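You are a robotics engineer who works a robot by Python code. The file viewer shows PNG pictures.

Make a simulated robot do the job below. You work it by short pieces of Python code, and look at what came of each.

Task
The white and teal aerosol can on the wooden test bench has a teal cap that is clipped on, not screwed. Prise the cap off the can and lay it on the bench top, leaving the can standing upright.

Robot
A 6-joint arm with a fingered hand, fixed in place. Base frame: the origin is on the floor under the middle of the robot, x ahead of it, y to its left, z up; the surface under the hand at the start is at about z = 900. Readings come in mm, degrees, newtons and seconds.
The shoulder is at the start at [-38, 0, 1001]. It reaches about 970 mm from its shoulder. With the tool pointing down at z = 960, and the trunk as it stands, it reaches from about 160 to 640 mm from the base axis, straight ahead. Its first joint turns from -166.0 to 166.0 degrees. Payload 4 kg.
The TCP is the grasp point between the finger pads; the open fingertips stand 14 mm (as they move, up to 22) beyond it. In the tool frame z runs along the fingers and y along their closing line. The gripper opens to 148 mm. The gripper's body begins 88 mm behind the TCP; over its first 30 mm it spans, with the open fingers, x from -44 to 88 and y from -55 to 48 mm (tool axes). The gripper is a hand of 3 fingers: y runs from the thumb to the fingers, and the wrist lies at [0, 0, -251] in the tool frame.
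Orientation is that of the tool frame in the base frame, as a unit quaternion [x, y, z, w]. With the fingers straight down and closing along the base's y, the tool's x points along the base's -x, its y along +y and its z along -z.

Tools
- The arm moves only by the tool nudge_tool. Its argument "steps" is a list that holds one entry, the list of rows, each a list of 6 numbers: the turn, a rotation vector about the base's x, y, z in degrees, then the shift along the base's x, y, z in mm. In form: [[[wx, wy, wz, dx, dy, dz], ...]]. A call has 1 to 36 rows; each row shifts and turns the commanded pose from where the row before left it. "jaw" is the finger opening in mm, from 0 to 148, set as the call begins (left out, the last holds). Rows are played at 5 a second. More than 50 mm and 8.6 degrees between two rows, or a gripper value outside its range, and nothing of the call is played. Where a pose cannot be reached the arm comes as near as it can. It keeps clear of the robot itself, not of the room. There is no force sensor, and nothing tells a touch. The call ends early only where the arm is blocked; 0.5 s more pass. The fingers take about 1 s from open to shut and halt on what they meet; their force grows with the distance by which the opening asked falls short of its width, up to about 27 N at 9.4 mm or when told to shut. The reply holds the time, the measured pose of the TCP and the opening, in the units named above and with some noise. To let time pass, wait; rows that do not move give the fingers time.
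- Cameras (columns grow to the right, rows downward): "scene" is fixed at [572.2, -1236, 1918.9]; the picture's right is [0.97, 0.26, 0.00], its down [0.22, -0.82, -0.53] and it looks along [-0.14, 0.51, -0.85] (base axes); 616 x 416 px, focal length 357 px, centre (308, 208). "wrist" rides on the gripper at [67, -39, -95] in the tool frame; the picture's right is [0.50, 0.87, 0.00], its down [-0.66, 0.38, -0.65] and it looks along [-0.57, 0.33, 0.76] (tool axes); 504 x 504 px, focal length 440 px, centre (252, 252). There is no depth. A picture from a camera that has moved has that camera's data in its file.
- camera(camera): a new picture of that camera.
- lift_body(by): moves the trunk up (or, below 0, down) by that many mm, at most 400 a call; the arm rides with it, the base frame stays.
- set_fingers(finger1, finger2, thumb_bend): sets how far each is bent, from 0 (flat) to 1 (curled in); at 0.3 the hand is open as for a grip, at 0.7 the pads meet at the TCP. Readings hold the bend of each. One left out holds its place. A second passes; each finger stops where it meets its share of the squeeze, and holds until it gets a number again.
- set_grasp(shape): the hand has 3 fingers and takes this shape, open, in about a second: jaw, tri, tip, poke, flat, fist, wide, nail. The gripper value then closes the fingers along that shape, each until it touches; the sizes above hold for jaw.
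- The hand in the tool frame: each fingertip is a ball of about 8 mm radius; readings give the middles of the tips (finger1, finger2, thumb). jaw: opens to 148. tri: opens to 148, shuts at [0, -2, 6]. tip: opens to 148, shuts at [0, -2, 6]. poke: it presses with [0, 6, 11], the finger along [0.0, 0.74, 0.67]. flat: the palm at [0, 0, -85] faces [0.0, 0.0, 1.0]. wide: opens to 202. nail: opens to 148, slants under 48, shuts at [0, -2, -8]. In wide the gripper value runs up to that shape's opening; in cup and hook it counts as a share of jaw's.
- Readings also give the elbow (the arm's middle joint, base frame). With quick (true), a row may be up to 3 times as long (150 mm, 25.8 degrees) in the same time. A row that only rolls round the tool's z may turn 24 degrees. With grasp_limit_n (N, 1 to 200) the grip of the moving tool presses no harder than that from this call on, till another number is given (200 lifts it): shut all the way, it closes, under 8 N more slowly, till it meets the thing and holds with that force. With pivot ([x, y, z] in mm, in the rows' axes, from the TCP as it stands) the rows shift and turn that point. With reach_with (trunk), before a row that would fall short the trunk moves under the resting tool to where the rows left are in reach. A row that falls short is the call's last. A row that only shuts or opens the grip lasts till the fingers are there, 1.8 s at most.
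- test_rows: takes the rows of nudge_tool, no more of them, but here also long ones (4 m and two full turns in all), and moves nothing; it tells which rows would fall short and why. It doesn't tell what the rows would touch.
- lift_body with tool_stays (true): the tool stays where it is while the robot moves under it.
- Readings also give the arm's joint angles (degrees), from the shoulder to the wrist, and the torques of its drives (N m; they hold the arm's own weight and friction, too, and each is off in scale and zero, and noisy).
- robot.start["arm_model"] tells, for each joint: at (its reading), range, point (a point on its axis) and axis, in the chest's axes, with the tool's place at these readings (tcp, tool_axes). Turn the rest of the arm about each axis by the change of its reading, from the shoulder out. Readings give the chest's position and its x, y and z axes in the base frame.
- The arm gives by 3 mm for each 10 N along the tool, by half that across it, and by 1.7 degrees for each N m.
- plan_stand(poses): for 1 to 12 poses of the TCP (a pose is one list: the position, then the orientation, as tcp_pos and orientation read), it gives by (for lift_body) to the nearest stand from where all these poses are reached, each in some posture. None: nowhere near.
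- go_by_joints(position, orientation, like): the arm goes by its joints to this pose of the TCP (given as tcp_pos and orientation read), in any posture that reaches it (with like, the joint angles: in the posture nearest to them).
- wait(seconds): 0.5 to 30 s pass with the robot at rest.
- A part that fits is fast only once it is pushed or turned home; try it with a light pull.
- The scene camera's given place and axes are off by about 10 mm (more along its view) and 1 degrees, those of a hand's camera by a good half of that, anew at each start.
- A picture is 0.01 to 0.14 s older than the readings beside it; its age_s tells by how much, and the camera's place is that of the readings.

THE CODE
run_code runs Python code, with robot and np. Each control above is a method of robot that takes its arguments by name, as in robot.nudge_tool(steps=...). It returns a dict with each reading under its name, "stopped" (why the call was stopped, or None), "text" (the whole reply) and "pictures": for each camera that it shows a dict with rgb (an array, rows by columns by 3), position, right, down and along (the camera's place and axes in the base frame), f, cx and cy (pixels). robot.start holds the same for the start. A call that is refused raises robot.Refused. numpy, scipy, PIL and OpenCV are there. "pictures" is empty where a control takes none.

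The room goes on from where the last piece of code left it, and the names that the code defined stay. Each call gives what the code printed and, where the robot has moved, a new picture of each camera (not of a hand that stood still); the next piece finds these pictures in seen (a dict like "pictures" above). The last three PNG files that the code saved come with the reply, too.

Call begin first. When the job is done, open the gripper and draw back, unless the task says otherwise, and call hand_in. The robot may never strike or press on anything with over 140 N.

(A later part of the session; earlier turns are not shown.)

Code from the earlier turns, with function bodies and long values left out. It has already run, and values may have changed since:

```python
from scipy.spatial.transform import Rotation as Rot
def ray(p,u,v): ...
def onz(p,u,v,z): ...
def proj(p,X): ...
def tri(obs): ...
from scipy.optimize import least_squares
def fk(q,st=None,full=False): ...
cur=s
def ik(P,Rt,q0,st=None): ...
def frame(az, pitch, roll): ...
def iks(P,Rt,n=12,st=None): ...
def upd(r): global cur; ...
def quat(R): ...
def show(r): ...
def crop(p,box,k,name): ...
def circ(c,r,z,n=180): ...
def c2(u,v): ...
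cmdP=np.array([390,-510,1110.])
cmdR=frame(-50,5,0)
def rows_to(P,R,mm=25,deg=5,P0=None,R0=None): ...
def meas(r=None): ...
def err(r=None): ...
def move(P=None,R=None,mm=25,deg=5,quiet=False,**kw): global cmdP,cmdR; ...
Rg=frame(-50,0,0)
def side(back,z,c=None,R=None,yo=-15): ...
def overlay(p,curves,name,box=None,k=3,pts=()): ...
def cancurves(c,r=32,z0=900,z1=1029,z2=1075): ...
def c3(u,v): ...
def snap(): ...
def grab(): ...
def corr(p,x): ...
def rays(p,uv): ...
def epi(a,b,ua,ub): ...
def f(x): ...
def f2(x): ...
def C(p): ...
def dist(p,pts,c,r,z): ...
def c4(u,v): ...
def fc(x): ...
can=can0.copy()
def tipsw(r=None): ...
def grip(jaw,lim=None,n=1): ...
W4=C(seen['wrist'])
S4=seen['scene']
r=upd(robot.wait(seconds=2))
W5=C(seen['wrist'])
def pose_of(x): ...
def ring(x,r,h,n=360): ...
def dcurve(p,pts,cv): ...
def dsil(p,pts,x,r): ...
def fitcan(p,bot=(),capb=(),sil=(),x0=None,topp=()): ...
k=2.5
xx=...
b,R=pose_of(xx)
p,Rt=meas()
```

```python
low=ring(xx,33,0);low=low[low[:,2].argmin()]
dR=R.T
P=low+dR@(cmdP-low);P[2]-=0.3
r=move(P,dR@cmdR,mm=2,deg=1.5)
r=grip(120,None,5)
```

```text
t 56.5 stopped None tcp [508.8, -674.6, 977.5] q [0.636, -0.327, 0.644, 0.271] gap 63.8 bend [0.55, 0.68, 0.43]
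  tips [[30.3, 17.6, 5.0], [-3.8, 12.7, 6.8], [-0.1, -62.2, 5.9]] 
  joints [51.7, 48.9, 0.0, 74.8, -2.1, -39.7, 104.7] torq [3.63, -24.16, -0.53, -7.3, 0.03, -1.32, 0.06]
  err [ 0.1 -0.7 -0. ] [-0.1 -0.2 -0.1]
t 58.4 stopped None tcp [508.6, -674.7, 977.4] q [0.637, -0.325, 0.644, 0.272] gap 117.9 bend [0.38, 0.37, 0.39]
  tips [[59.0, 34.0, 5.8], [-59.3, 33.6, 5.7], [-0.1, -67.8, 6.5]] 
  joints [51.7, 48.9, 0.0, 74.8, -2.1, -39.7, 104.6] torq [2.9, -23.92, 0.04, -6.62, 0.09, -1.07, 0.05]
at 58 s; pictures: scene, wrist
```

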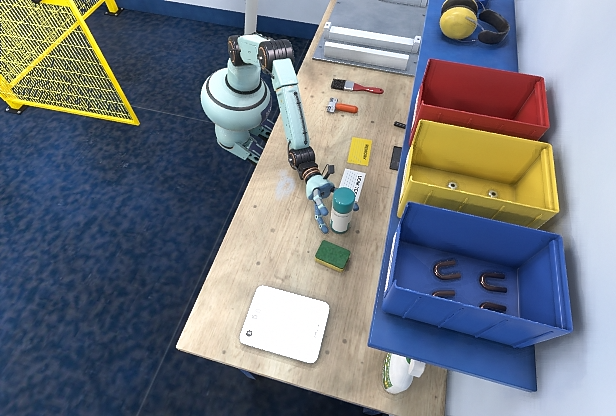

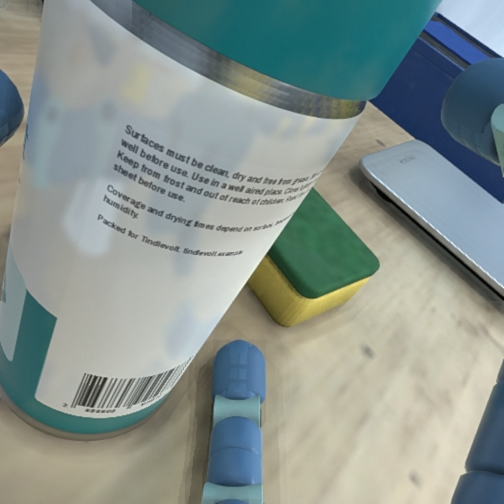

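```python
can=np.array([528.5,-658.7])
r=move(side(0,979,yo=-16),Rg,mm=3,deg=2)
r=grip(104,200,3)
r=move(side(0,979,yo=-14),Rg,mm=3,deg=2,quiet=True)
for j in (96,90,84):
    r=grip(j,None,3)
```

```text
t 59.6 stopped None tcp [516.9, -668.6, 978.7] q [0.641, -0.298, 0.641, 0.299] gap 117.9 bend [0.38, 0.37, 0.39]
  tips [[59.0, 34.0, 5.8], [-59.3, 33.6, 5.7], [-0.1, -67.8, 6.5]] 
  joints [50.8, 49.3, 0.0, 74.4, -0.2, -41.0, 98.8] torq [2.6, -23.71, -0.54, -6.5, 0.06, -1.15, 0.03]
  err [ 0.7  0.4 -0.3] [-0.1  0.   0.1]
t 61.0 stopped None tcp [516.8, -668.5, 978.5] q [0.64, -0.3, 0.64, 0.3] gap 101.9 bend [0.42, 0.42, 0.43]
  tips [[52.1, 30.2, 6.3], [-51.1, 30.1, 5.8], [-0.5, -59.3, 5.7]] 
  joints [50.8, 49.3, 0.0, 74.4, -0.2, -41.0, 98.8] torq [2.39, -23.93, -0.34, -6.82, 0.08, -1.04, 0.04]
t 62.8 stopped None tcp [518.7, -668.2, 979.4] q [0.64, -0.299, 0.641, 0.3] gap 97.5 bend [0.44, 0.44, 0.44]
  tips [[49.4, 27.7, 5.9], [-49.0, 27.6, 5.8], [-0.2, -55.2, 6.0]] 
  joints [50.6, 49.2, 0.0, 74.4, 0.1, -41.0, 98.6] torq [2.63, -23.8, -0.56, -6.89, 0.08, -1.04, 0.12]
t 64.1 stopped None tcp [518.5, -668.4, 979.4] q [0.64, -0.299, 0.641, 0.3] gap 91.6 bend [0.45, 0.45, 0.45]
  tips [[47.5, 27.9, 5.6], [-46.5, 27.2, 5.8], [0.0, -52.5, 5.9]] 
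  joints [50.6, 49.2, 0.0, 74.4, 0.0, -41.0, 98.6] torq [2.53, -24.08, -0.55, -6.7, 0.05, -1.03, 0.04]
t 65.4 stopped None tcp [518.4, -668.4, 979.3] q [0.641, -0.298, 0.641, 0.3] gap 83.2 bend [0.49, 0.49, 0.46]
  tips [[38.9, 24.8, 6.1], [-39.9, 25.3, 6.1], [0.3, -52.1, 6.1]] 
  joints [50.6, 49.2, 0.0, 74.4, 0.1, -41.0, 98.6] torq [2.82, -23.5, -0.78, -6.92, -0.03, -1.06, 0.05]
at 65 s; pictures: scene, wrist
```

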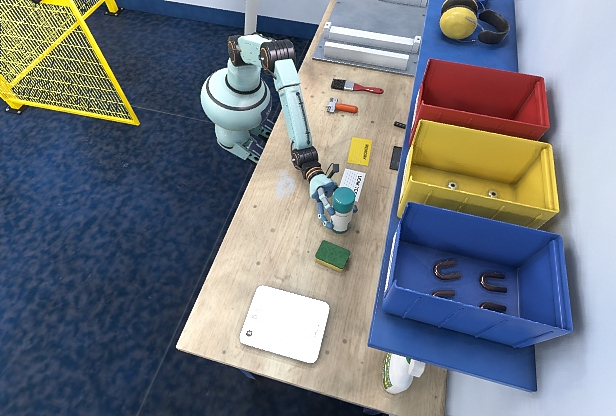

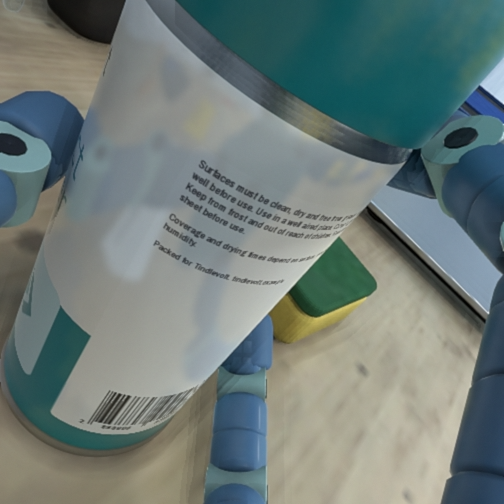

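```python
r=grip(77,None,3)
r=move(cmdP+[0,0,12],mm=4)
r=upd(robot.wait(seconds=1.5));show(r)
```

```text
t 66.7 stopped None tcp [518.7, -668.6, 979.4] q [0.641, -0.299, 0.641, 0.299] gap 81.0 bend [0.49, 0.49, 0.47]
  tips [[39.2, 24.8, 5.2], [-38.4, 24.1, 6.4], [-0.4, -50.8, 6.6]] 
  joints [50.6, 49.3, 0.0, 74.4, 0.0, -40.9, 98.6] torq [3.07, -23.57, -0.49, -6.89, 0.09, -0.93, 0.03]
t 67.8 stopped None tcp [518.0, -668.0, 990.9] q [0.64, -0.298, 0.641, 0.301] gap 74.2 bend [0.52, 0.52, 0.48]
  tips [[33.7, 24.9, 5.1], [-33.5, 23.7, 4.9], [-0.4, -49.5, 5.8]] 
  joints [50.7, 47.9, 0.0, 74.8, -0.1, -40.0, 98.7] torq [3.22, -26.1, -0.5, -8.17, 0.21, -1.57, 0.06]
  err [ 0.2 -0.3 -0.1] [-0.3  0.  -0.1]
t 69.3 stopped None tcp [518.2, -668.4, 991.1] q [0.64, -0.3, 0.64, 0.3] gap 77.1 bend [0.5, 0.5, 0.49]
  tips [[37.6, 23.5, 5.1], [-39.3, 24.0, 6.2], [0.5, -47.2, 5.8]] 
  joints [50.7, 48.0, 0.0, 74.6, -0.1, -39.9, 98.8] torq [2.79, -23.47, -0.25, -6.14, 0.14, -0.94, -0.05]
at 69 s; pictures: scene, wrist
```

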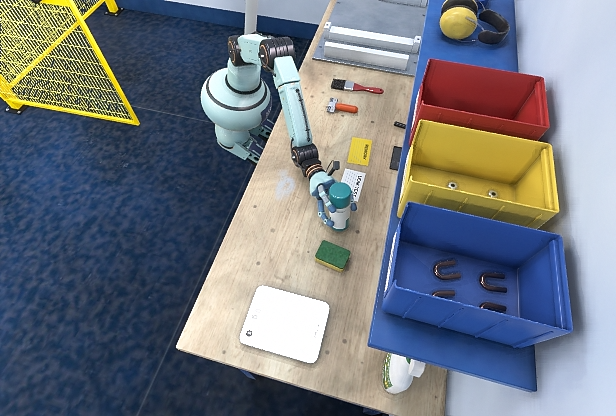

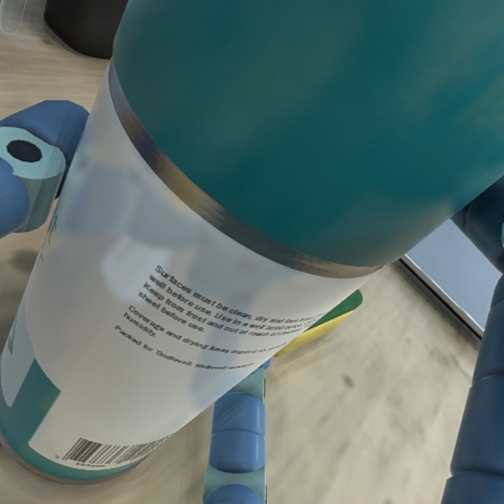

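```python
W6=C(seen['wrist']);S6=seen['scene']
crop(W6,(0,0,504,504),2.5,'a.png');crop(S6,(290,150,390,260),10,'b.png')
```

```text
at 69 s; pictures: a.png, b.png
```

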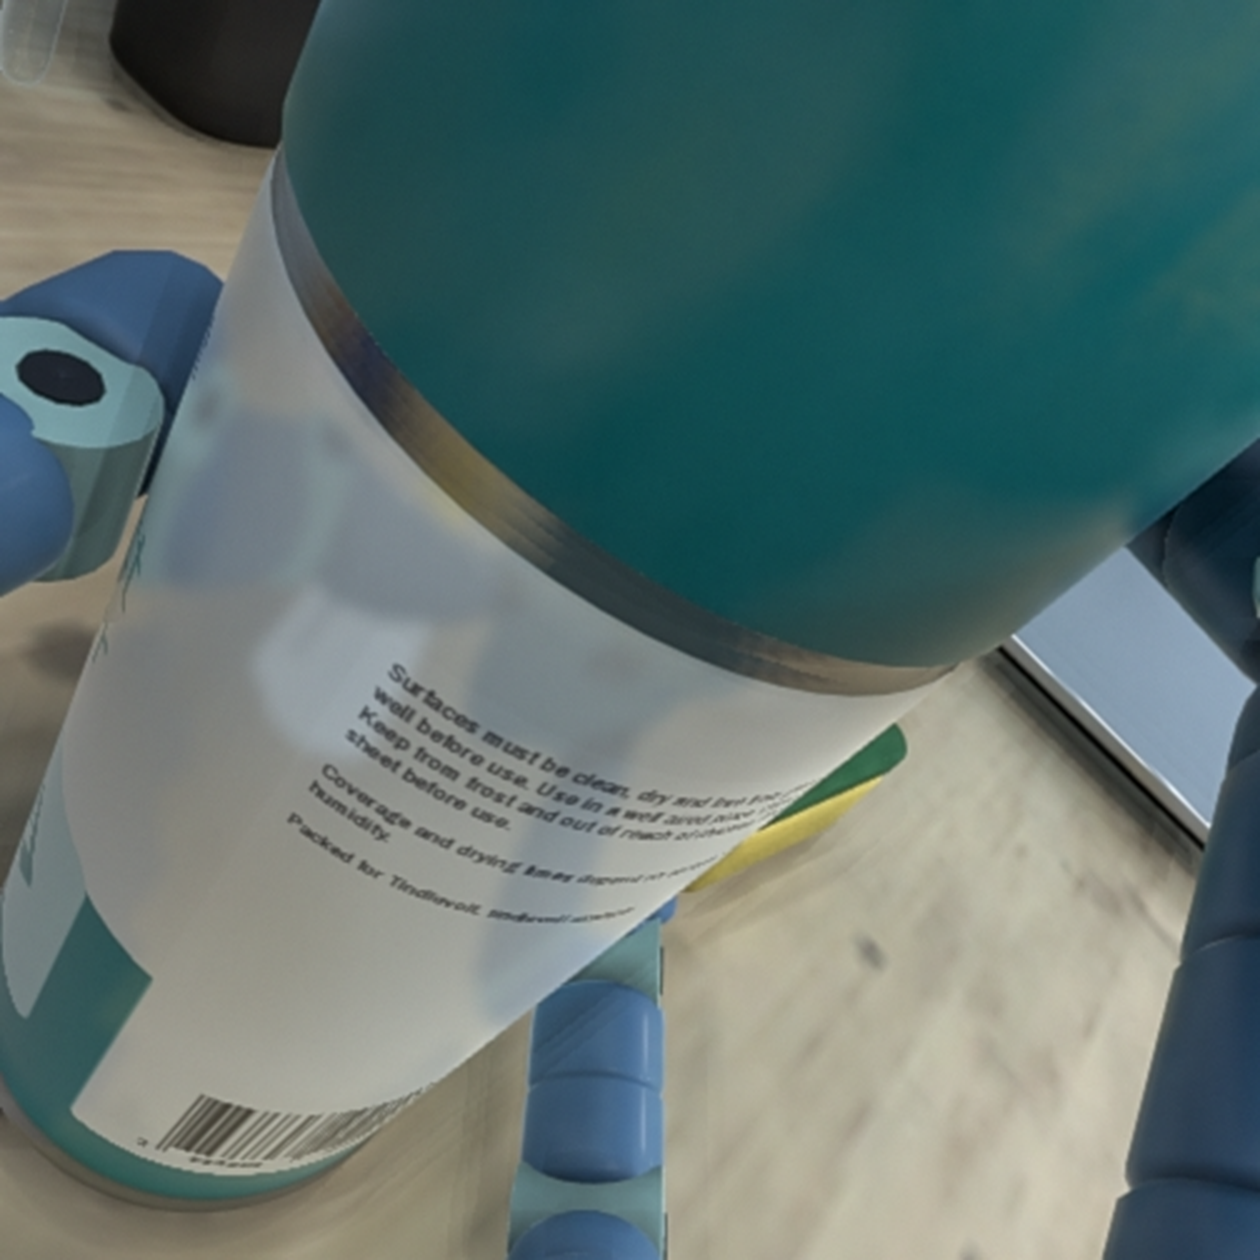

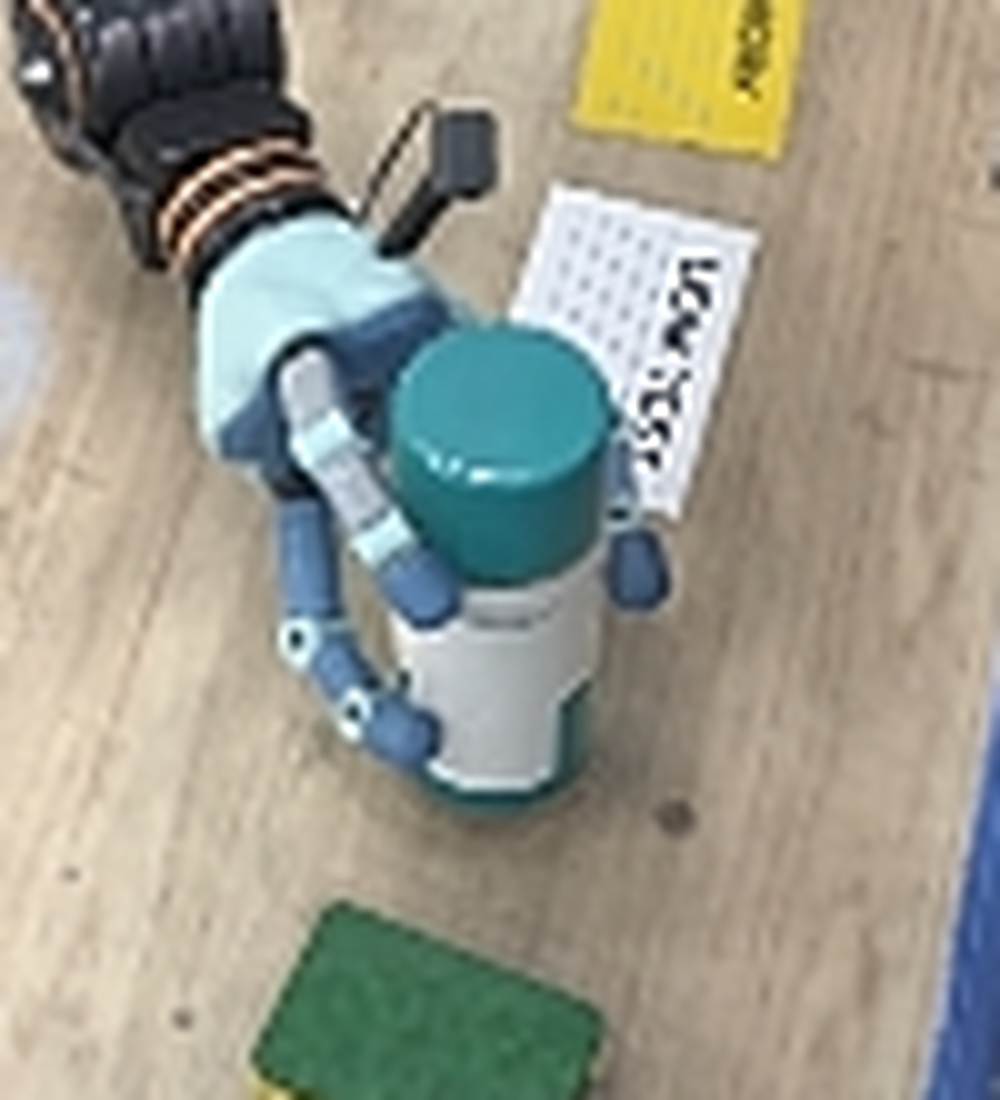

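```python
xx=fitcan(W6,np.array([(5,1105),(60,1165),(130,1200),(200,1211),(280,1199),(340,1170)])/k,np.array([(285,150),(340,300),(460,445),(600,565),(760,642),(900,667)])/k,np.array([(270,175),(205,335),(65,720),(930,700),(690,885),(440,1075)])/k,np.r_[can,903,0,0])
def report(xx):
    b,R=pose_of(xx);p,Rt=meas();print('axis',R[:,2].round(3).tolist(),'tool: base',Rt.T@(b-p),'axis',(Rt.T@R[:,2]).round(3).tolist(),'lowest',ring(xx,33,0)[:,2].min())
    for t in tipsw():
        q=R.T@(t-b);print('  tip h %.1f r %.1f'%(q[2],np.hypot(*q[:2])),'ang %.0f'%np.degrees(np.arctan2(q[1],q[0])))
report(xx)
overlay(W6,[ring(xx,33,0),ring(xx,32.7,129)],'a.png',None,2)
```

```text
[ 522.7 -656.1  901.6   -3.1   -3.8] [-0.1 -0.1 -0.3 -0.   0.7  1.4 -0.5 -0.6 -0.5  2.2  0.1 -1.9 -0.3  0.9  0.7  1.4  0.5 -2. ]
axis [-0.066, 0.053, 0.996] tool: base [-89.5 -11.4  -6.6] axis [0.996, 0.016, -0.083] lowest 898.8234681728827
  tip h 126.2 r 39.6 ang -106
  tip h 49.5 r 38.5 ang -114
  tip h 88.0 r 42.2 ang 12
at 69 s; pictures: a.png
```

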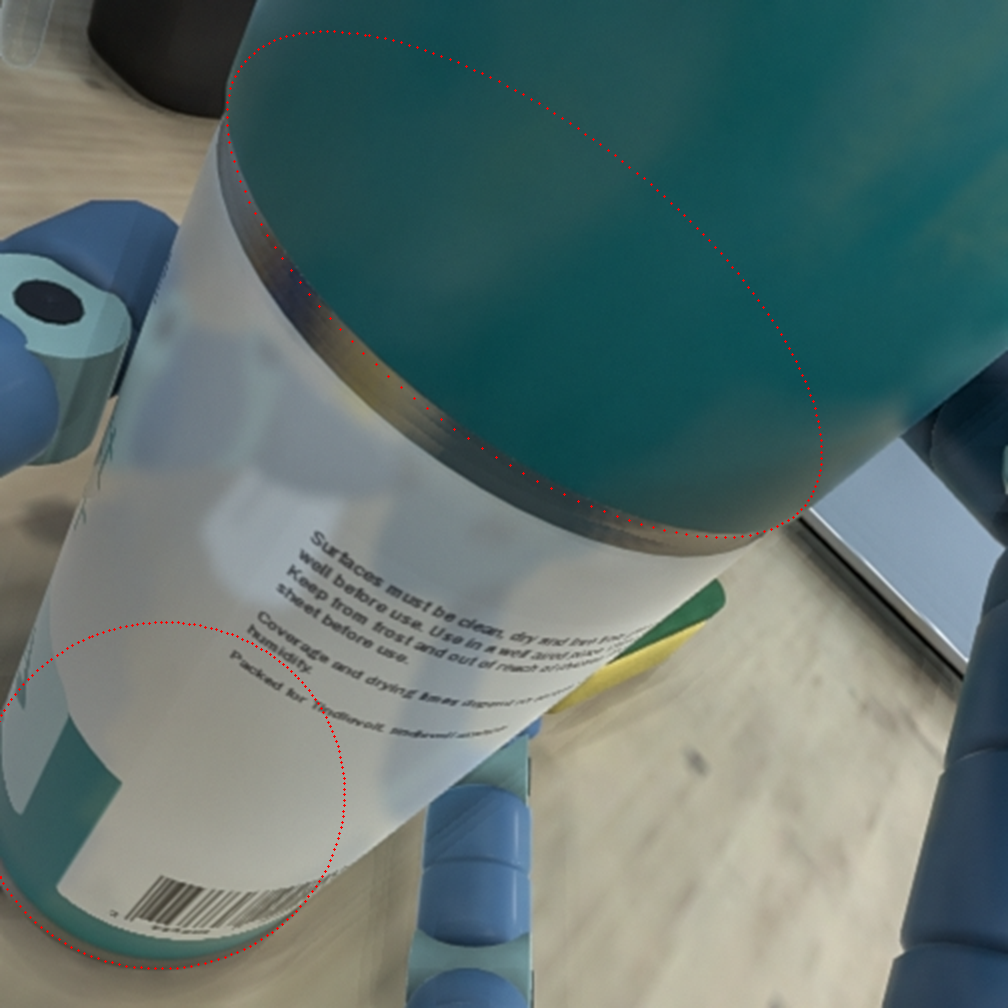

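```python
r=move(cmdP+cmdR[:,2]*9,mm=2)
r=grip(125,None,6)
```

```text
t 70.6 stopped None tcp [524.7, -675.9, 991.6] q [0.641, -0.298, 0.641, 0.3] gap 76.8 bend [0.5, 0.49, 0.49]
  tips [[39.0, 22.8, 4.9], [-39.9, 24.2, 5.3], [0.5, -47.2, 5.8]] 
  joints [50.7, 49.3, 0.0, 71.9, -0.2, -38.5, 98.8] torq [3.7, -24.46, -0.73, -7.38, 0.15, -1.22, 0.04]
  err [ 1.1 -1.3  0.6] [-0.1  0.1 -0. ]
t 72.8 stopped None tcp [524.6, -675.9, 991.6] q [0.641, -0.299, 0.641, 0.3] gap 124.2 bend [0.36, 0.36, 0.37]
  tips [[60.2, 34.7, 6.5], [-60.1, 34.7, 6.1], [0.2, -69.7, 6.7]] 
  joints [50.7, 49.3, 0.0, 71.8, -0.2, -38.5, 98.8] torq [2.84, -24.16, -0.58, -6.87, 0.02, -1.06, 0.03]
at 73 s; pictures: scene, wrist
```

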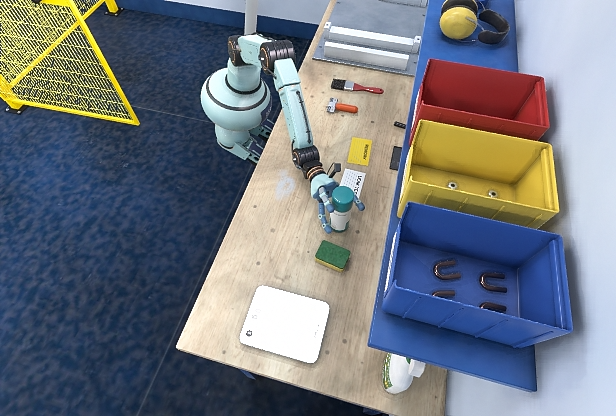

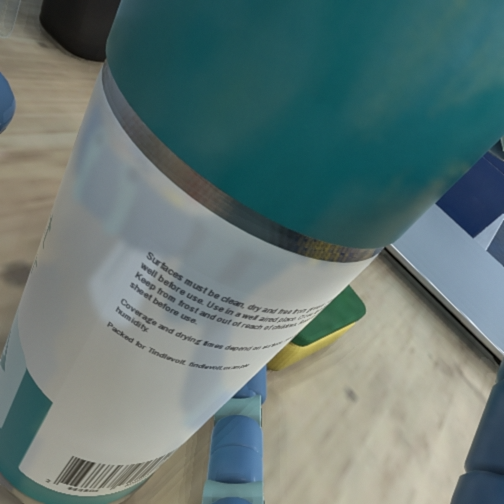

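```python
r=move(cmdP-cmdR[:,2]*120+[0,0,25],mm=12,quiet=True)
r=upd(robot.wait(seconds=0.5))
W7=C(robot.camera(camera='wrist')['pictures']['wrist'])
overlay(W7,cancurves([524,-657],33),'a.png',None,2.5)
# wrist camera in the tool frame
p,Rt=meas();WT=dict(W7);WT['position']=Rt.T@(W7['position']-p)
for n in('right','down','along'):WT[n]=Rt.T@W7[n]
def onx(u,v,x):
    o,d=ray(WT,u,v);return o+d*(x-o[0])/d[0]
print(WT['position'])
print('bend1 hubs',onx(126,283,9),onx(276,312,9),'jaw77 hub',onx(24,151,9))
```

```text
[ 68.3 -33.3 -98.1]
bend1 hubs [  9.  -25.2 -43.2] [  9.    6.5 -35.5] jaw77 hub [  9.  -51.8 -20.1]
at 76 s; pictures: scene, wrist, a.png
```

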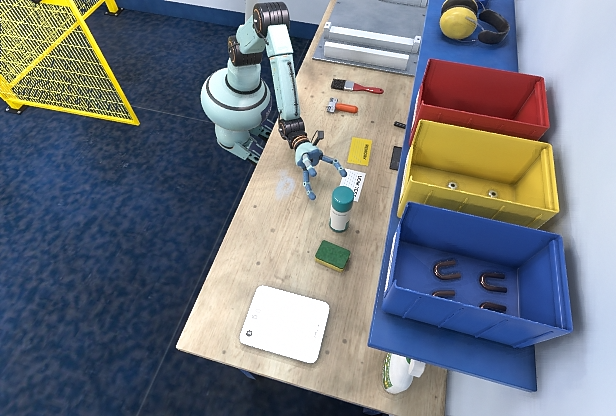

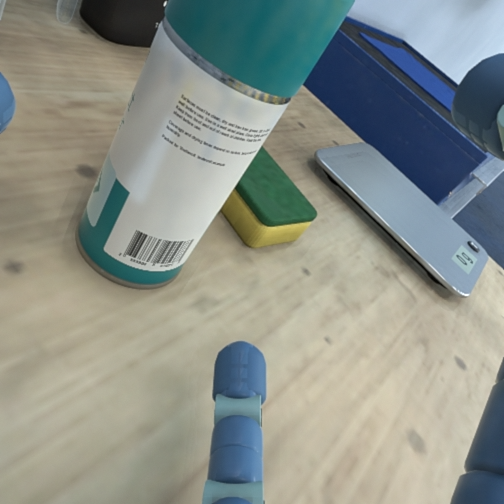

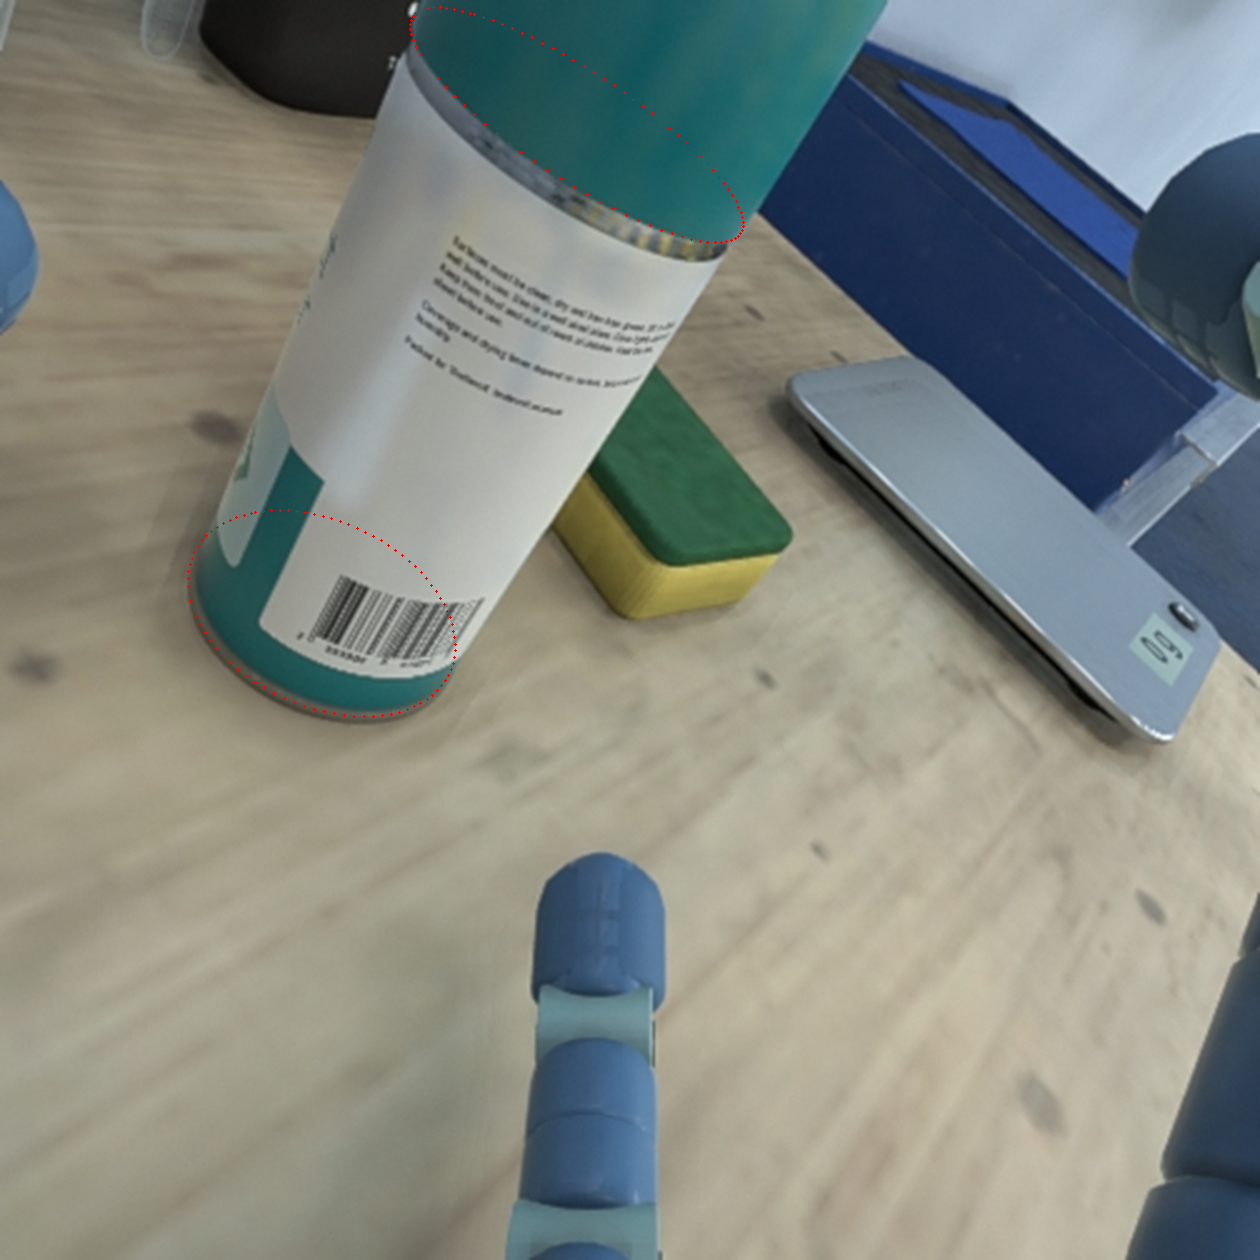

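```python
can=np.array([523.5,-656.5])
r=move(side(70,984,yo=-15),Rg,mm=12,jaw=135,quiet=True)
r=move(side(-20,984,yo=-15),Rg,mm=7)
r=grip(110,200,3)
r=move(side(-20,980,yo=-15),Rg,mm=3,quiet=True)
for j in (95,82,70):
    r=grip(j,None,3)
```

```text
t 80.2 stopped None tcp [527.3, -680.6, 983.8] q [0.64, -0.299, 0.641, 0.3] gap 135.4 bend [0.33, 0.34, 0.34]
  tips [[65.7, 38.1, 6.0], [-64.9, 36.3, 6.2], [-0.3, -75.4, 5.6]] 
  joints [50.8, 50.9, 0.0, 69.9, -0.2, -38.1, 98.8] torq [2.94, -24.78, 0.11, -6.64, 0.08, -1.13, 0.13]
  err [ 2.4  0.9 -0.2] [-0.1 -0.  -0.1]
t 81.5 stopped None tcp [527.1, -680.4, 984.0] q [0.641, -0.298, 0.641, 0.299] gap 108.9 bend [0.4, 0.41, 0.41]
  tips [[53.4, 31.4, 6.1], [-54.1, 31.1, 6.2], [0.0, -63.5, 5.9]] 
  joints [50.8, 50.9, 0.0, 69.9, -0.2, -38.1, 98.8] torq [2.76, -24.67, -0.19, -7.06, 0.1, -1.05, 0.06]
t 83.8 stopped None tcp [526.1, -681.8, 979.6] q [0.64, -0.299, 0.641, 0.3] gap 94.7 bend [0.45, 0.45, 0.45]
  tips [[47.7, 27.2, 5.9], [-47.9, 28.0, 6.0], [0.4, -55.7, 6.8]] 
  joints [50.8, 51.4, 0.0, 69.6, -0.2, -38.3, 98.8] torq [2.5, -24.39, -0.11, -6.77, 0.07, -1.11, 0.02]
t 85.1 stopped None tcp [526.1, -681.8, 979.6] q [0.64, -0.299, 0.641, 0.3] gap 80.9 bend [0.49, 0.48, 0.48]
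  tips [[40.6, 24.1, 5.8], [-41.9, 24.2, 5.7], [0.2, -48.4, 6.2]] 
  joints [50.8, 51.4, 0.0, 69.6, -0.2, -38.2, 98.8] torq [2.71, -24.43, -0.46, -6.74, -0.04, -1.09, 0.06]
t 86.6 stopped None tcp [526.2, -681.7, 979.6] q [0.641, -0.298, 0.641, 0.299] gap 65.7 bend [0.55, 0.55, 0.51]
  tips [[30.2, 21.5, 5.3], [-30.4, 20.5, 4.5], [-0.5, -43.6, 5.2]] 
  joints [50.8, 51.4, 0.0, 69.6, -0.3, -38.3, 98.9] torq [3.27, -24.19, -0.28, -7.0, 0.11, -1.08, 0.06]
at 87 s; pictures: scene, wrist
```

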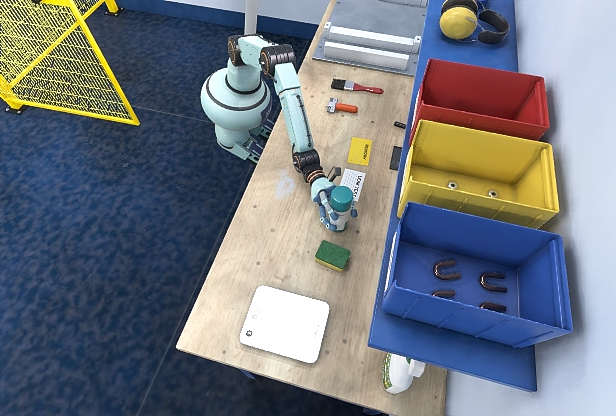

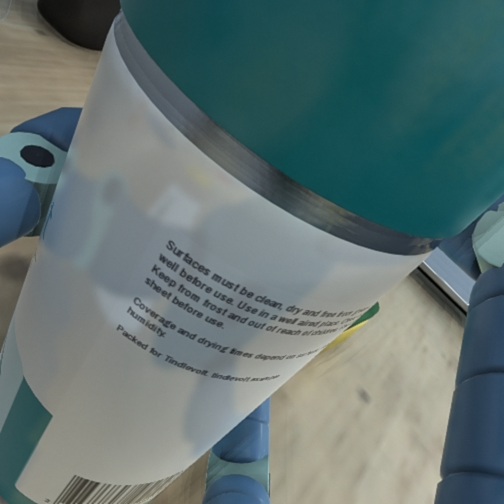

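```python
r=grip(55,None,3)
r=upd(robot.wait(seconds=1));show(r)
r=move(cmdP+[0,0,8],mm=3)
r=upd(robot.wait(seconds=2));show(r)
```

```text
t 87.9 stopped None tcp [526.3, -681.9, 979.6] q [0.64, -0.299, 0.641, 0.3] gap 58.2 bend [0.58, 0.58, 0.53]
  tips [[25.0, 17.6, 4.2], [-24.6, 17.8, 4.6], [0.6, -38.6, 5.2]] 
  joints [50.8, 51.4, 0.0, 69.5, -0.3, -38.2, 98.9] torq [2.77, -24.08, -0.29, -7.15, 0.16, -1.08, 0.03]
t 88.9 stopped None tcp [526.2, -681.7, 979.5] q [0.64, -0.3, 0.64, 0.3] gap 53.6 bend [0.6, 0.61, 0.54]
  tips [[22.8, 16.4, 4.1], [-20.7, 17.0, 4.3], [-0.8, -36.7, 5.3]] 
  joints [50.8, 51.4, 0.0, 69.6, -0.3, -38.3, 98.9] torq [2.82, -24.91, -0.18, -6.61, 0.12, -1.12, 0.01]
t 89.8 stopped None tcp [525.4, -683.3, 987.2] q [0.64, -0.298, 0.641, 0.301] gap 56.4 bend [0.57, 0.57, 0.54]
  tips [[27.5, 17.5, 5.2], [-28.3, 17.1, 5.2], [-0.8, -36.7, 5.3]] 
  joints [50.9, 50.8, 0.0, 69.6, -0.4, -37.7, 99.0] torq [3.03, -27.1, -0.28, -8.05, 0.2, -1.68, 0.04]
  err [ 0.5 -1.8 -0.8] [-0.3  0.  -0.1]
t 91.8 stopped None tcp [526.8, -682.9, 987.8] q [0.64, -0.297, 0.642, 0.3] gap 56.1 bend [0.58, 0.57, 0.54]
  tips [[27.5, 17.5, 5.2], [-28.3, 17.1, 5.2], [0.2, -36.1, 4.1]] 
  joints [50.9, 50.7, 0.0, 69.5, -0.5, -37.6, 99.0] torq [3.27, -25.94, -0.22, -7.61, 0.12, -1.39, 0.02]
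at 92 s; pictures: scene, wrist
```

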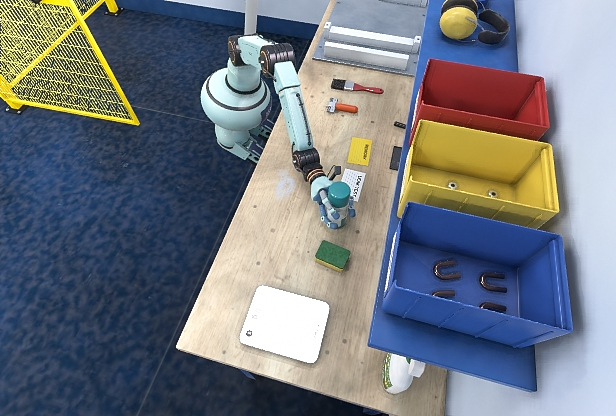

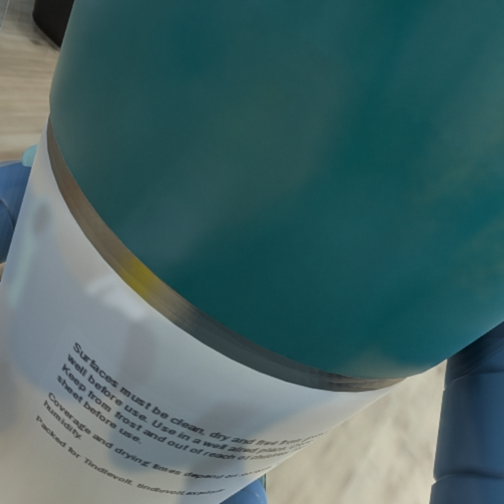

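```python
r=move(cmdP+[0,0,-6]+cmdR[:,2]*8,mm=3)
r=grip(0,200,4)
r=upd(robot.wait(seconds=2));show(r)
```

```text
t 93.1 stopped None tcp [531.4, -687.5, 983.0] q [0.641, -0.299, 0.64, 0.3] gap 53.2 bend [0.57, 0.57, 0.55]
  tips [[28.5, 15.7, 5.0], [-28.3, 17.1, 5.2], [0.1, -34.5, 5.4]] 
  joints [50.9, 52.3, 0.0, 67.1, -0.6, -36.7, 99.2] torq [2.01, -24.68, -0.37, -6.44, -0.07, -1.02, 0.12]
  err [1.4 0.1 1. ] [-0.   0.1 -0.1]
t 94.2 stopped None tcp [531.8, -687.2, 982.8] q [0.641, -0.299, 0.641, 0.299] gap 80.5 bend [0.72, 0.72, 0.59]
  tips [[5.5, 7.9, -3.8], [-6.2, 8.6, -3.5], [0.7, -22.8, -0.1]] 
  joints [50.9, 52.3, 0.0, 67.2, -0.5, -36.7, 99.1] torq [3.38, -24.65, -0.48, -7.0, 0.17, -1.08, -0.08]
t 96.2 stopped None tcp [531.8, -687.3, 982.8] q [0.641, -0.298, 0.641, 0.299] gap 82.3 bend [0.72, 0.72, 0.59]
  tips [[5.5, 7.9, -3.8], [-6.2, 8.6, -3.5], [0.7, -22.8, -0.1]] 
  joints [50.9, 52.3, 0.0, 67.1, -0.4, -36.7, 99.0] torq [3.23, -25.14, -0.27, -7.55, 0.19, -1.16, 0.0]
at 96 s; pictures: scene, wrist
```

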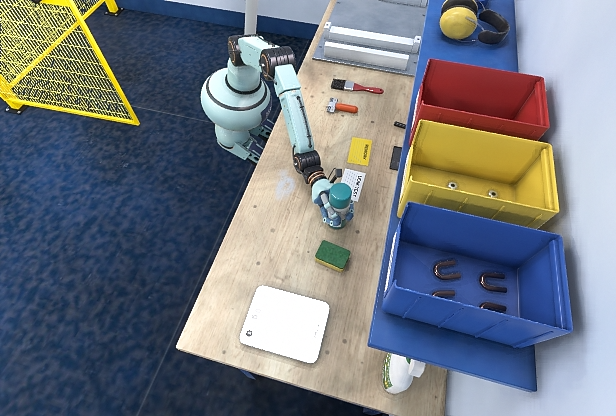

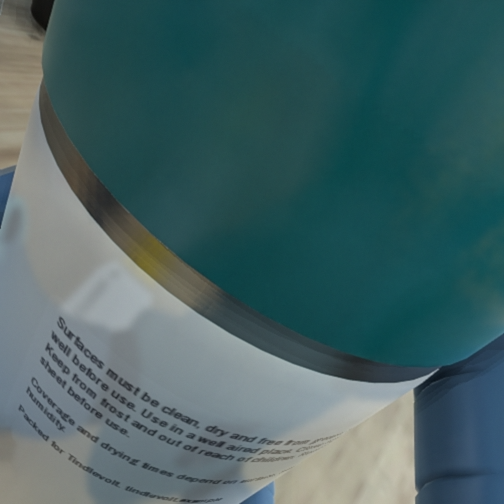

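```python
W8=C(seen['wrist'])
r=move(cmdP+[0,0,15],mm=3)
r=upd(robot.wait(seconds=2));show(r)
W9=C(robot.camera(camera='wrist')['pictures']['wrist']);S9=robot.camera(camera='scene')['pictures']['scene']
crop(W9,(0,0,504,504),2.5,'a.png');crop(S9,(290,150,390,260),10,'b.png')
```

```text
t 97.8 stopped None tcp [532.2, -688.0, 997.3] q [0.64, -0.3, 0.64, 0.3] gap 82.2 bend [0.72, 0.72, 0.59]
  tips [[6.4, 9.1, -3.2], [-6.2, 8.6, -3.5], [0.7, -22.8, -0.1]] 
  joints [51.0, 51.0, 0.0, 67.1, -0.6, -35.3, 99.3] torq [2.73, -27.21, -0.37, -8.39, 0.11, -1.67, 0.05]
  err [ 2.2 -0.4  0.3] [-0.   0.  -0.2]
t 99.8 stopped None tcp [532.3, -687.9, 997.4] q [0.641, -0.3, 0.64, 0.3] gap 82.2 bend [0.72, 0.72, 0.59]
  tips [[6.4, 9.1, -3.2], [-6.2, 8.6, -3.5], [0.7, -22.8, -0.1]] 
  joints [51.0, 51.0, 0.0, 67.1, -0.6, -35.3, 99.3] torq [2.86, -27.38, -0.42, -8.36, 0.18, -1.68, 0.12]
at 100 s; pictures: scene, wrist, a.png, b.png
```

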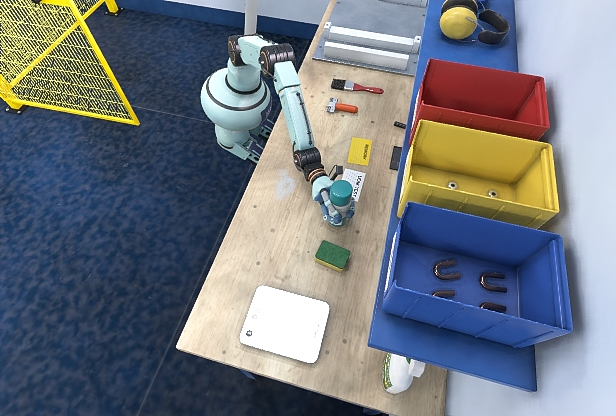

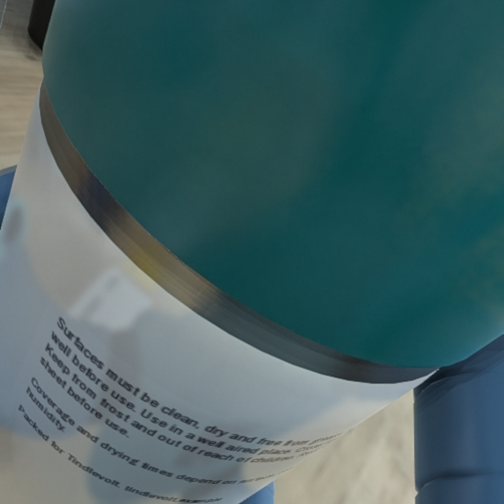

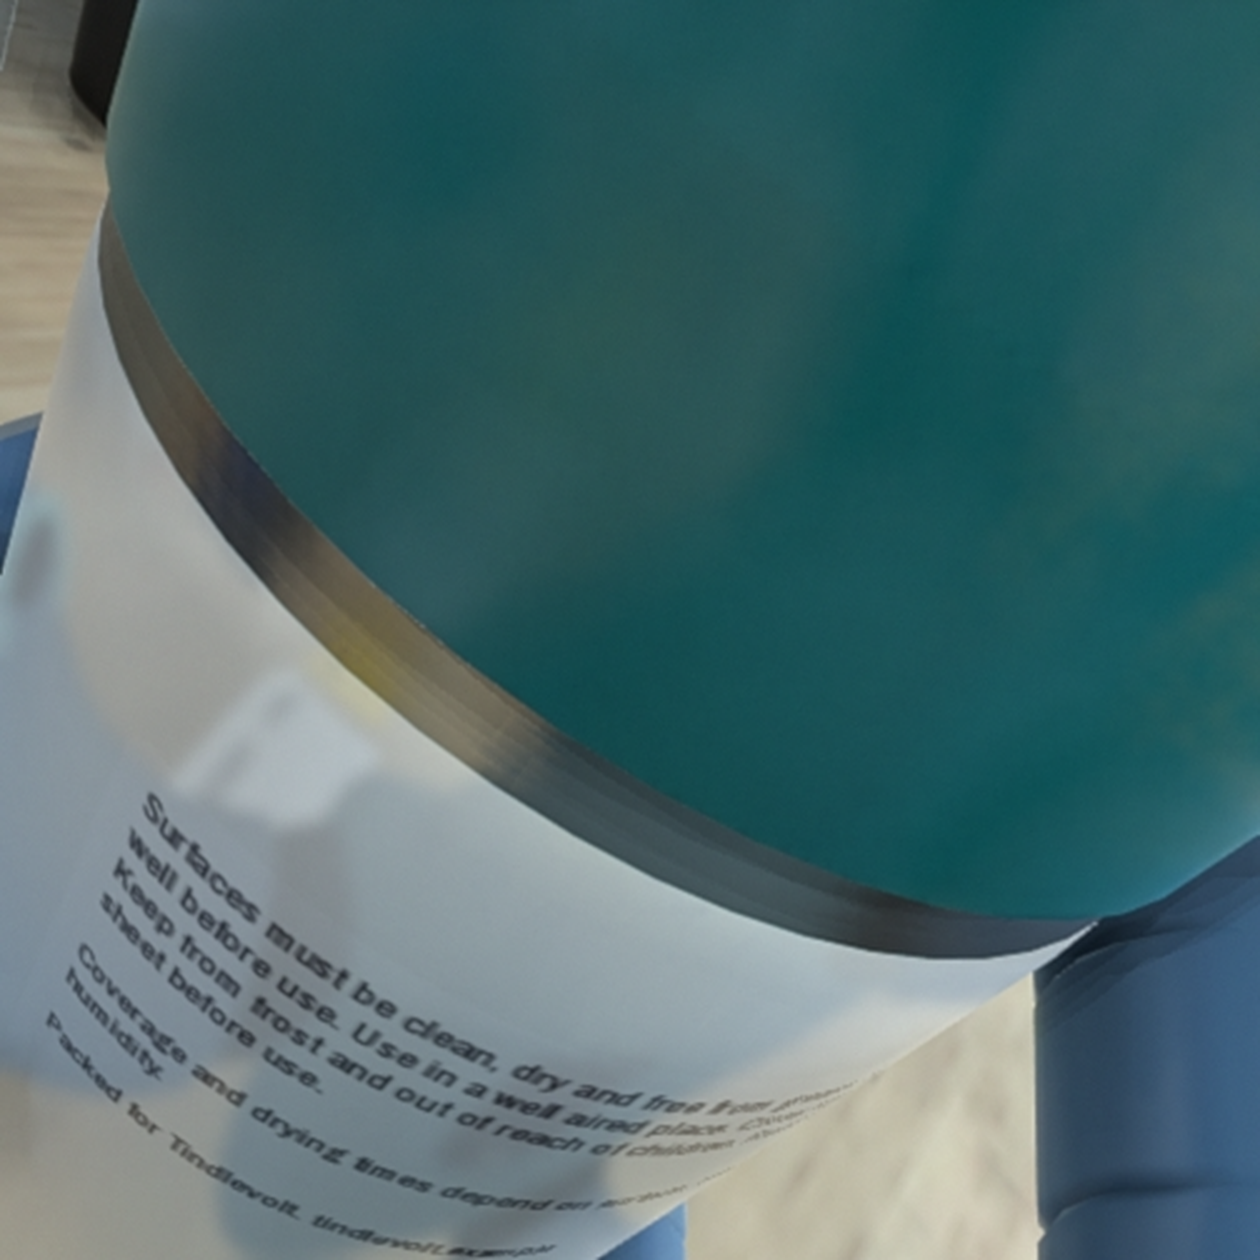

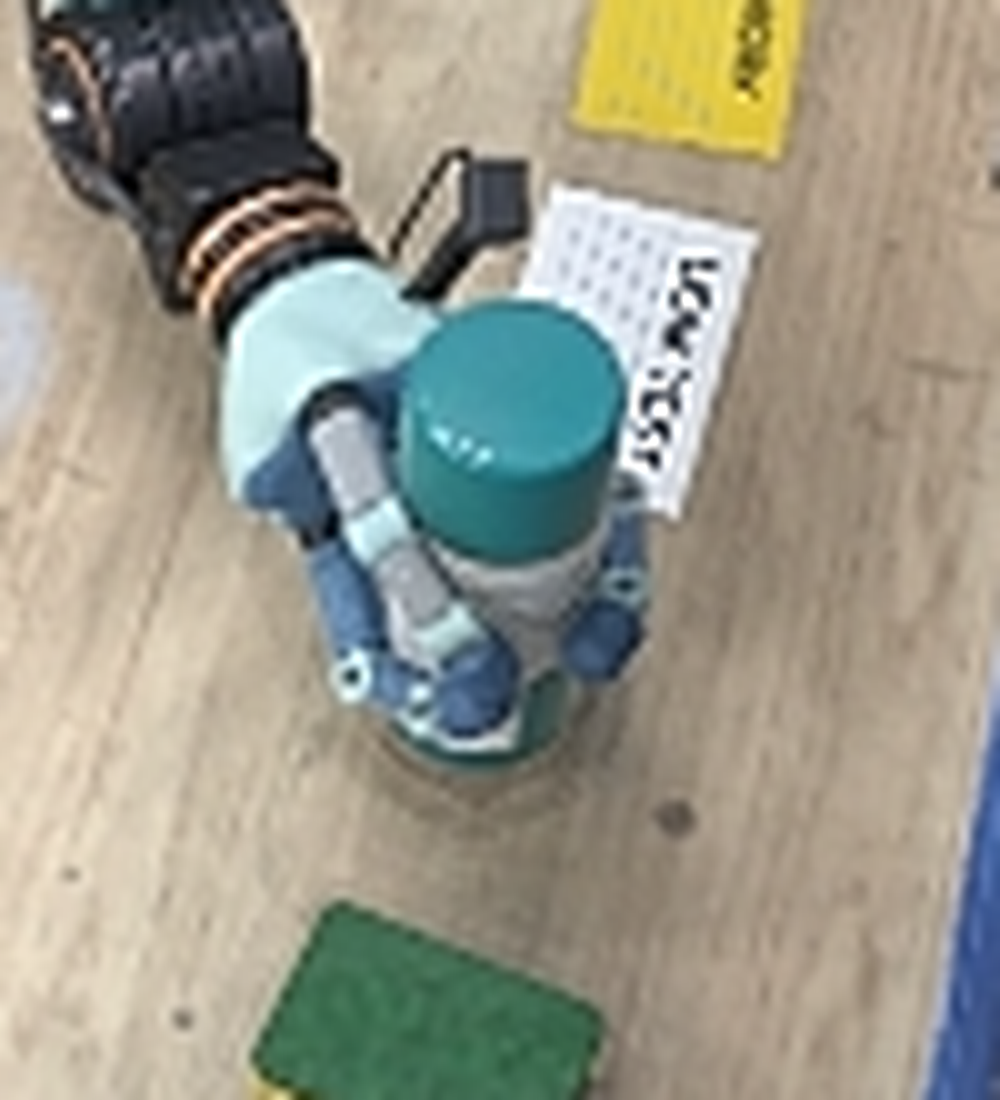

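```python
xx=fitcan(W9,(),np.array([(110,205),(190,375),(330,545),(520,705),(760,850),(960,910),(1080,917)])/k,np.array([(95,235),(40,420),(3,560),(1030,970),(860,1085),(620,1245)])/k,np.r_[512,-650,915,0,0])
report(xx)
xheld=xx.copy();pheld=meas()
for c in ([370,-420],[350,-400],[340,-440]):
    c=np.array(c,float);print(c)
    print(' side',ik(side(-38,982,c,yo=-11),Rg,cur['joint angles']), ik(side(60,1000,c,yo=-11),Rg,cur['joint angles']))
    for pitch in (70,90,110):
        print(' top',pitch,ik(np.r_[c,1045],frame(-50,pitch,0),[50,10,0,70,0,80,100]))
    print(' above',ik(np.r_[c,1130],frame(-50,90,0),[50,10,0,70,0,80,100]))
```

```text
[ 514.7 -646.   914.1    0.4    0.1] [ 0.8 -0.7 -0.3 -0.3  1.5 -0.7 -0.2 -0.7 -0.1 -0.2  0.   0.2  0.1]
axis [0.002, -0.007, 1.0] tool: base [-83.3 -13.3 -43.3] axis [1.0, 0.004, 0.006] lowest 913.8820094610488
  tip h 90.0 r 45.4 ang -79
  tip h 77.4 r 44.9 ang -79
  tip h 84.2 r 43.9 ang -37
[ 370. -420.]
 side (array([ 45.3,  23.8,   0. , 130.2,   5.5, -71.4,  96.3]), np.float64(3.726244915545454e-13)) (array([ 43.9,  14.2,   0. , 147. ,   6.8, -78.6,  96.5]), np.float64(3.8186593045645556))
 top 70 (array([50.6, 11.4,  0. , 87.6, 10.1, 54. , 87. ]), np.float64(2.3638835675012393e-12))
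 top 90 (array([50.8, 25.8,  0. , 62.4,  8.8, 84.6, 88.9]), np.float64(4.557952795078825e-13))
 top 110 (array([ 50.6,  44.3,   0. ,  31.7,   9.2, 115. ,  91.1]), np.float64(11.524907721645317))
 above (array([ 52.2,  28.9,   0. ,  43.1,   9.1, 100.9,  90. ]), np.float64(5.861378100799408e-13))
[ 350. -400.]
 side (array([ 45.3,  21.9,   0. , 135.4,   5.4, -74.6,  96.6]), np.float64(3.9752694843056906e-13)) (array([ 43. ,  14.1,   0. , 147. ,   8.5, -78.5,  96. ]), np.float64(31.900937715459257))
 top 70 (array([50.9,  7.1,  0. , 93.7, 10.6, 52.3, 86.2]), np.float64(4.753247957308272e-13))
 top 90 (array([51.1, 20.5,  0. , 71.1,  8.9, 81.3, 88.1]), np.float64(2.4490542505368123e-12))
 top 110 (array([ 50.8,  39.2,   0. ,  41.2,   8.8, 112.4,  90.1]), np.float64(7.337601040335327e-12))
 above (array([52.6, 22. ,  0. , 54.9,  9. , 96.1, 88.9]), np.float64(2.3126480725199226e-11))
[ 340. -440.]
 side (array([ 50.8,  24.3,   0. , 131.2,  -0.2, -72.7,  98.8]), np.float64(2.8914192131758447e-12)) (array([ 51.5,  15.3,   0. , 147. ,  -0.9, -79.6,  99. ]), np.float64(9.573988190365723))
 top 70 (array([55. , 11.1,  0. , 88.9, 12.7, 53.9, 81.4]), np.float64(4.354000482151825e-13))
 top 90 (array([54.6, 25.3,  0. , 64.2,  9.3, 83.9, 85. ]), np.float64(3.5071066619199496e-13))
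 top 110 (array([ 53.9,  44.2,   0. ,  32.8,   8.3, 115. ,  87.4]), np.float64(8.348236071066646))
 above (array([56.1, 28. ,  0. , 45.7,  9.5, 99.8, 86.1]), np.float64(3.588161670264714e-13))
at 100 s; pictures: none, as the robot has not moved
```

```python
work=np.array([370.,-420.])
d=np.r_[work-xheld[:2],0]
P1=cmdP+d+[0,0,10]
print(robot.test_rows(steps=[rows_to(P1,cmdR,15)])['text'])
r=move(cmdP+[0,0,10],mm=5,quiet=True)
r=move(P1,mm=12)
r=move(cmdP+[0,0,-19],mm=4)
r=move(cmdP+[0,0,-3],mm=1.5)
r=move(cmdP+[0,0,-2.5],mm=1.5)
```

```text
every row is in reach
fingertips at the last pose, as now bent (base frame): [[378.0, -464.0, 1014.0], [378.0, -464.0, 1002.0], [405.0, -447.0, 1008.0]]
t 105.7 stopped None tcp [386.3, -462.8, 1009.4] q [0.64, -0.301, 0.64, 0.3] gap 82.2 bend [0.73, 0.72, 0.59]
  tips [[6.4, 9.1, -3.2], [-6.2, 8.6, -3.5], [0.7, -22.8, -0.1]] 
  joints [46.6, 20.2, 0.0, 129.4, 4.3, -67.0, 96.5] torq [1.13, -16.44, -0.21, -5.47, 0.28, -1.72, 0.08]
  err [ 1.  -1.2  2.4] [ 0.1 -0.  -0.3]
t 107.0 stopped None tcp [386.6, -463.8, 987.2] q [0.641, -0.299, 0.641, 0.299] gap 82.2 bend [0.73, 0.72, 0.59]
  tips [[6.4, 9.1, -3.2], [-6.2, 8.6, -3.5], [0.7, -22.8, -0.1]] 
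  joints [46.1, 23.3, 0.0, 129.4, 4.8, -70.0, 96.5] torq [1.43, -17.42, -0.01, -5.6, 0.15, -1.77, 0.12]
  err [ 1.3 -2.2 -0.8] [ 0. -0. -0.]
t 107.8 stopped None tcp [386.2, -462.4, 985.4] q [0.641, -0.299, 0.641, 0.299] gap 82.2 bend [0.73, 0.72, 0.59]
  tips [[6.4, 9.1, -3.2], [-6.2, 8.6, -3.5], [0.7, -22.8, -0.1]] 
  joints [46.0, 23.8, 0.0, 129.3, 4.9, -70.4, 96.5] torq [1.06, -16.78, -0.67, -5.41, 0.14, -1.69, 0.09]
  err [ 0.9 -0.8  0.4] [ 0. -0. -0.]
t 108.6 stopped None tcp [386.5, -463.5, 984.3] q [0.64, -0.3, 0.641, 0.299] gap 82.2 bend [0.73, 0.72, 0.59]
  tips [[6.4, 9.1, -3.2], [-6.2, 8.6, -3.5], [0.7, -22.8, -0.1]] 
  joints [46.0, 24.1, 0.0, 129.2, 4.9, -70.6, 96.5] torq [1.58, -16.94, -0.31, -5.26, 0.18, -1.75, 0.08]
  err [ 1.2 -1.9  1.8] [ 0.  -0.1 -0.1]
at 109 s; pictures: scene, wrist
```

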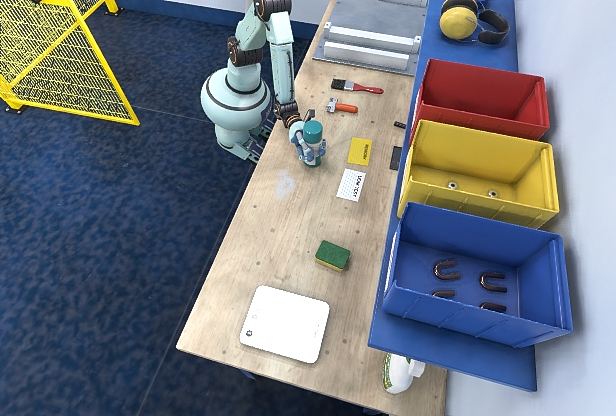

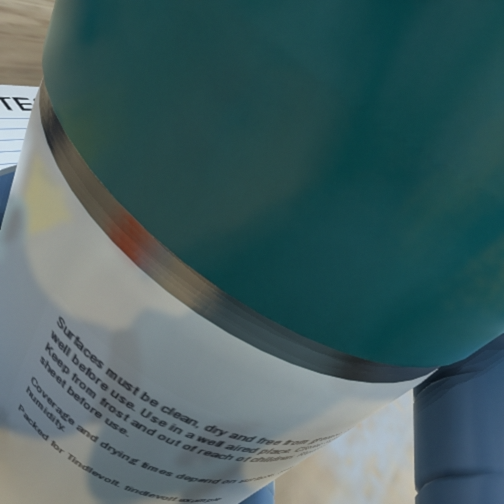

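```python
for i in range(4):
    r=move(cmdP+[0,0,-1.2],mm=1.5,quiet=True);print(r['tcp_pos'],r['joint torques'])
    if r['joint torques'][5]>-1.25: break
```

```text
[386.9, -463.7, 983.3] [0.84, -16.76, -0.66, -4.44, 0.14, -1.26, 0.08]
[387.0, -463.6, 983.2] [1.11, -14.47, -0.62, -3.96, 0.02, -0.75, 0.06]
at 110 s; pictures: scene, wrist
```

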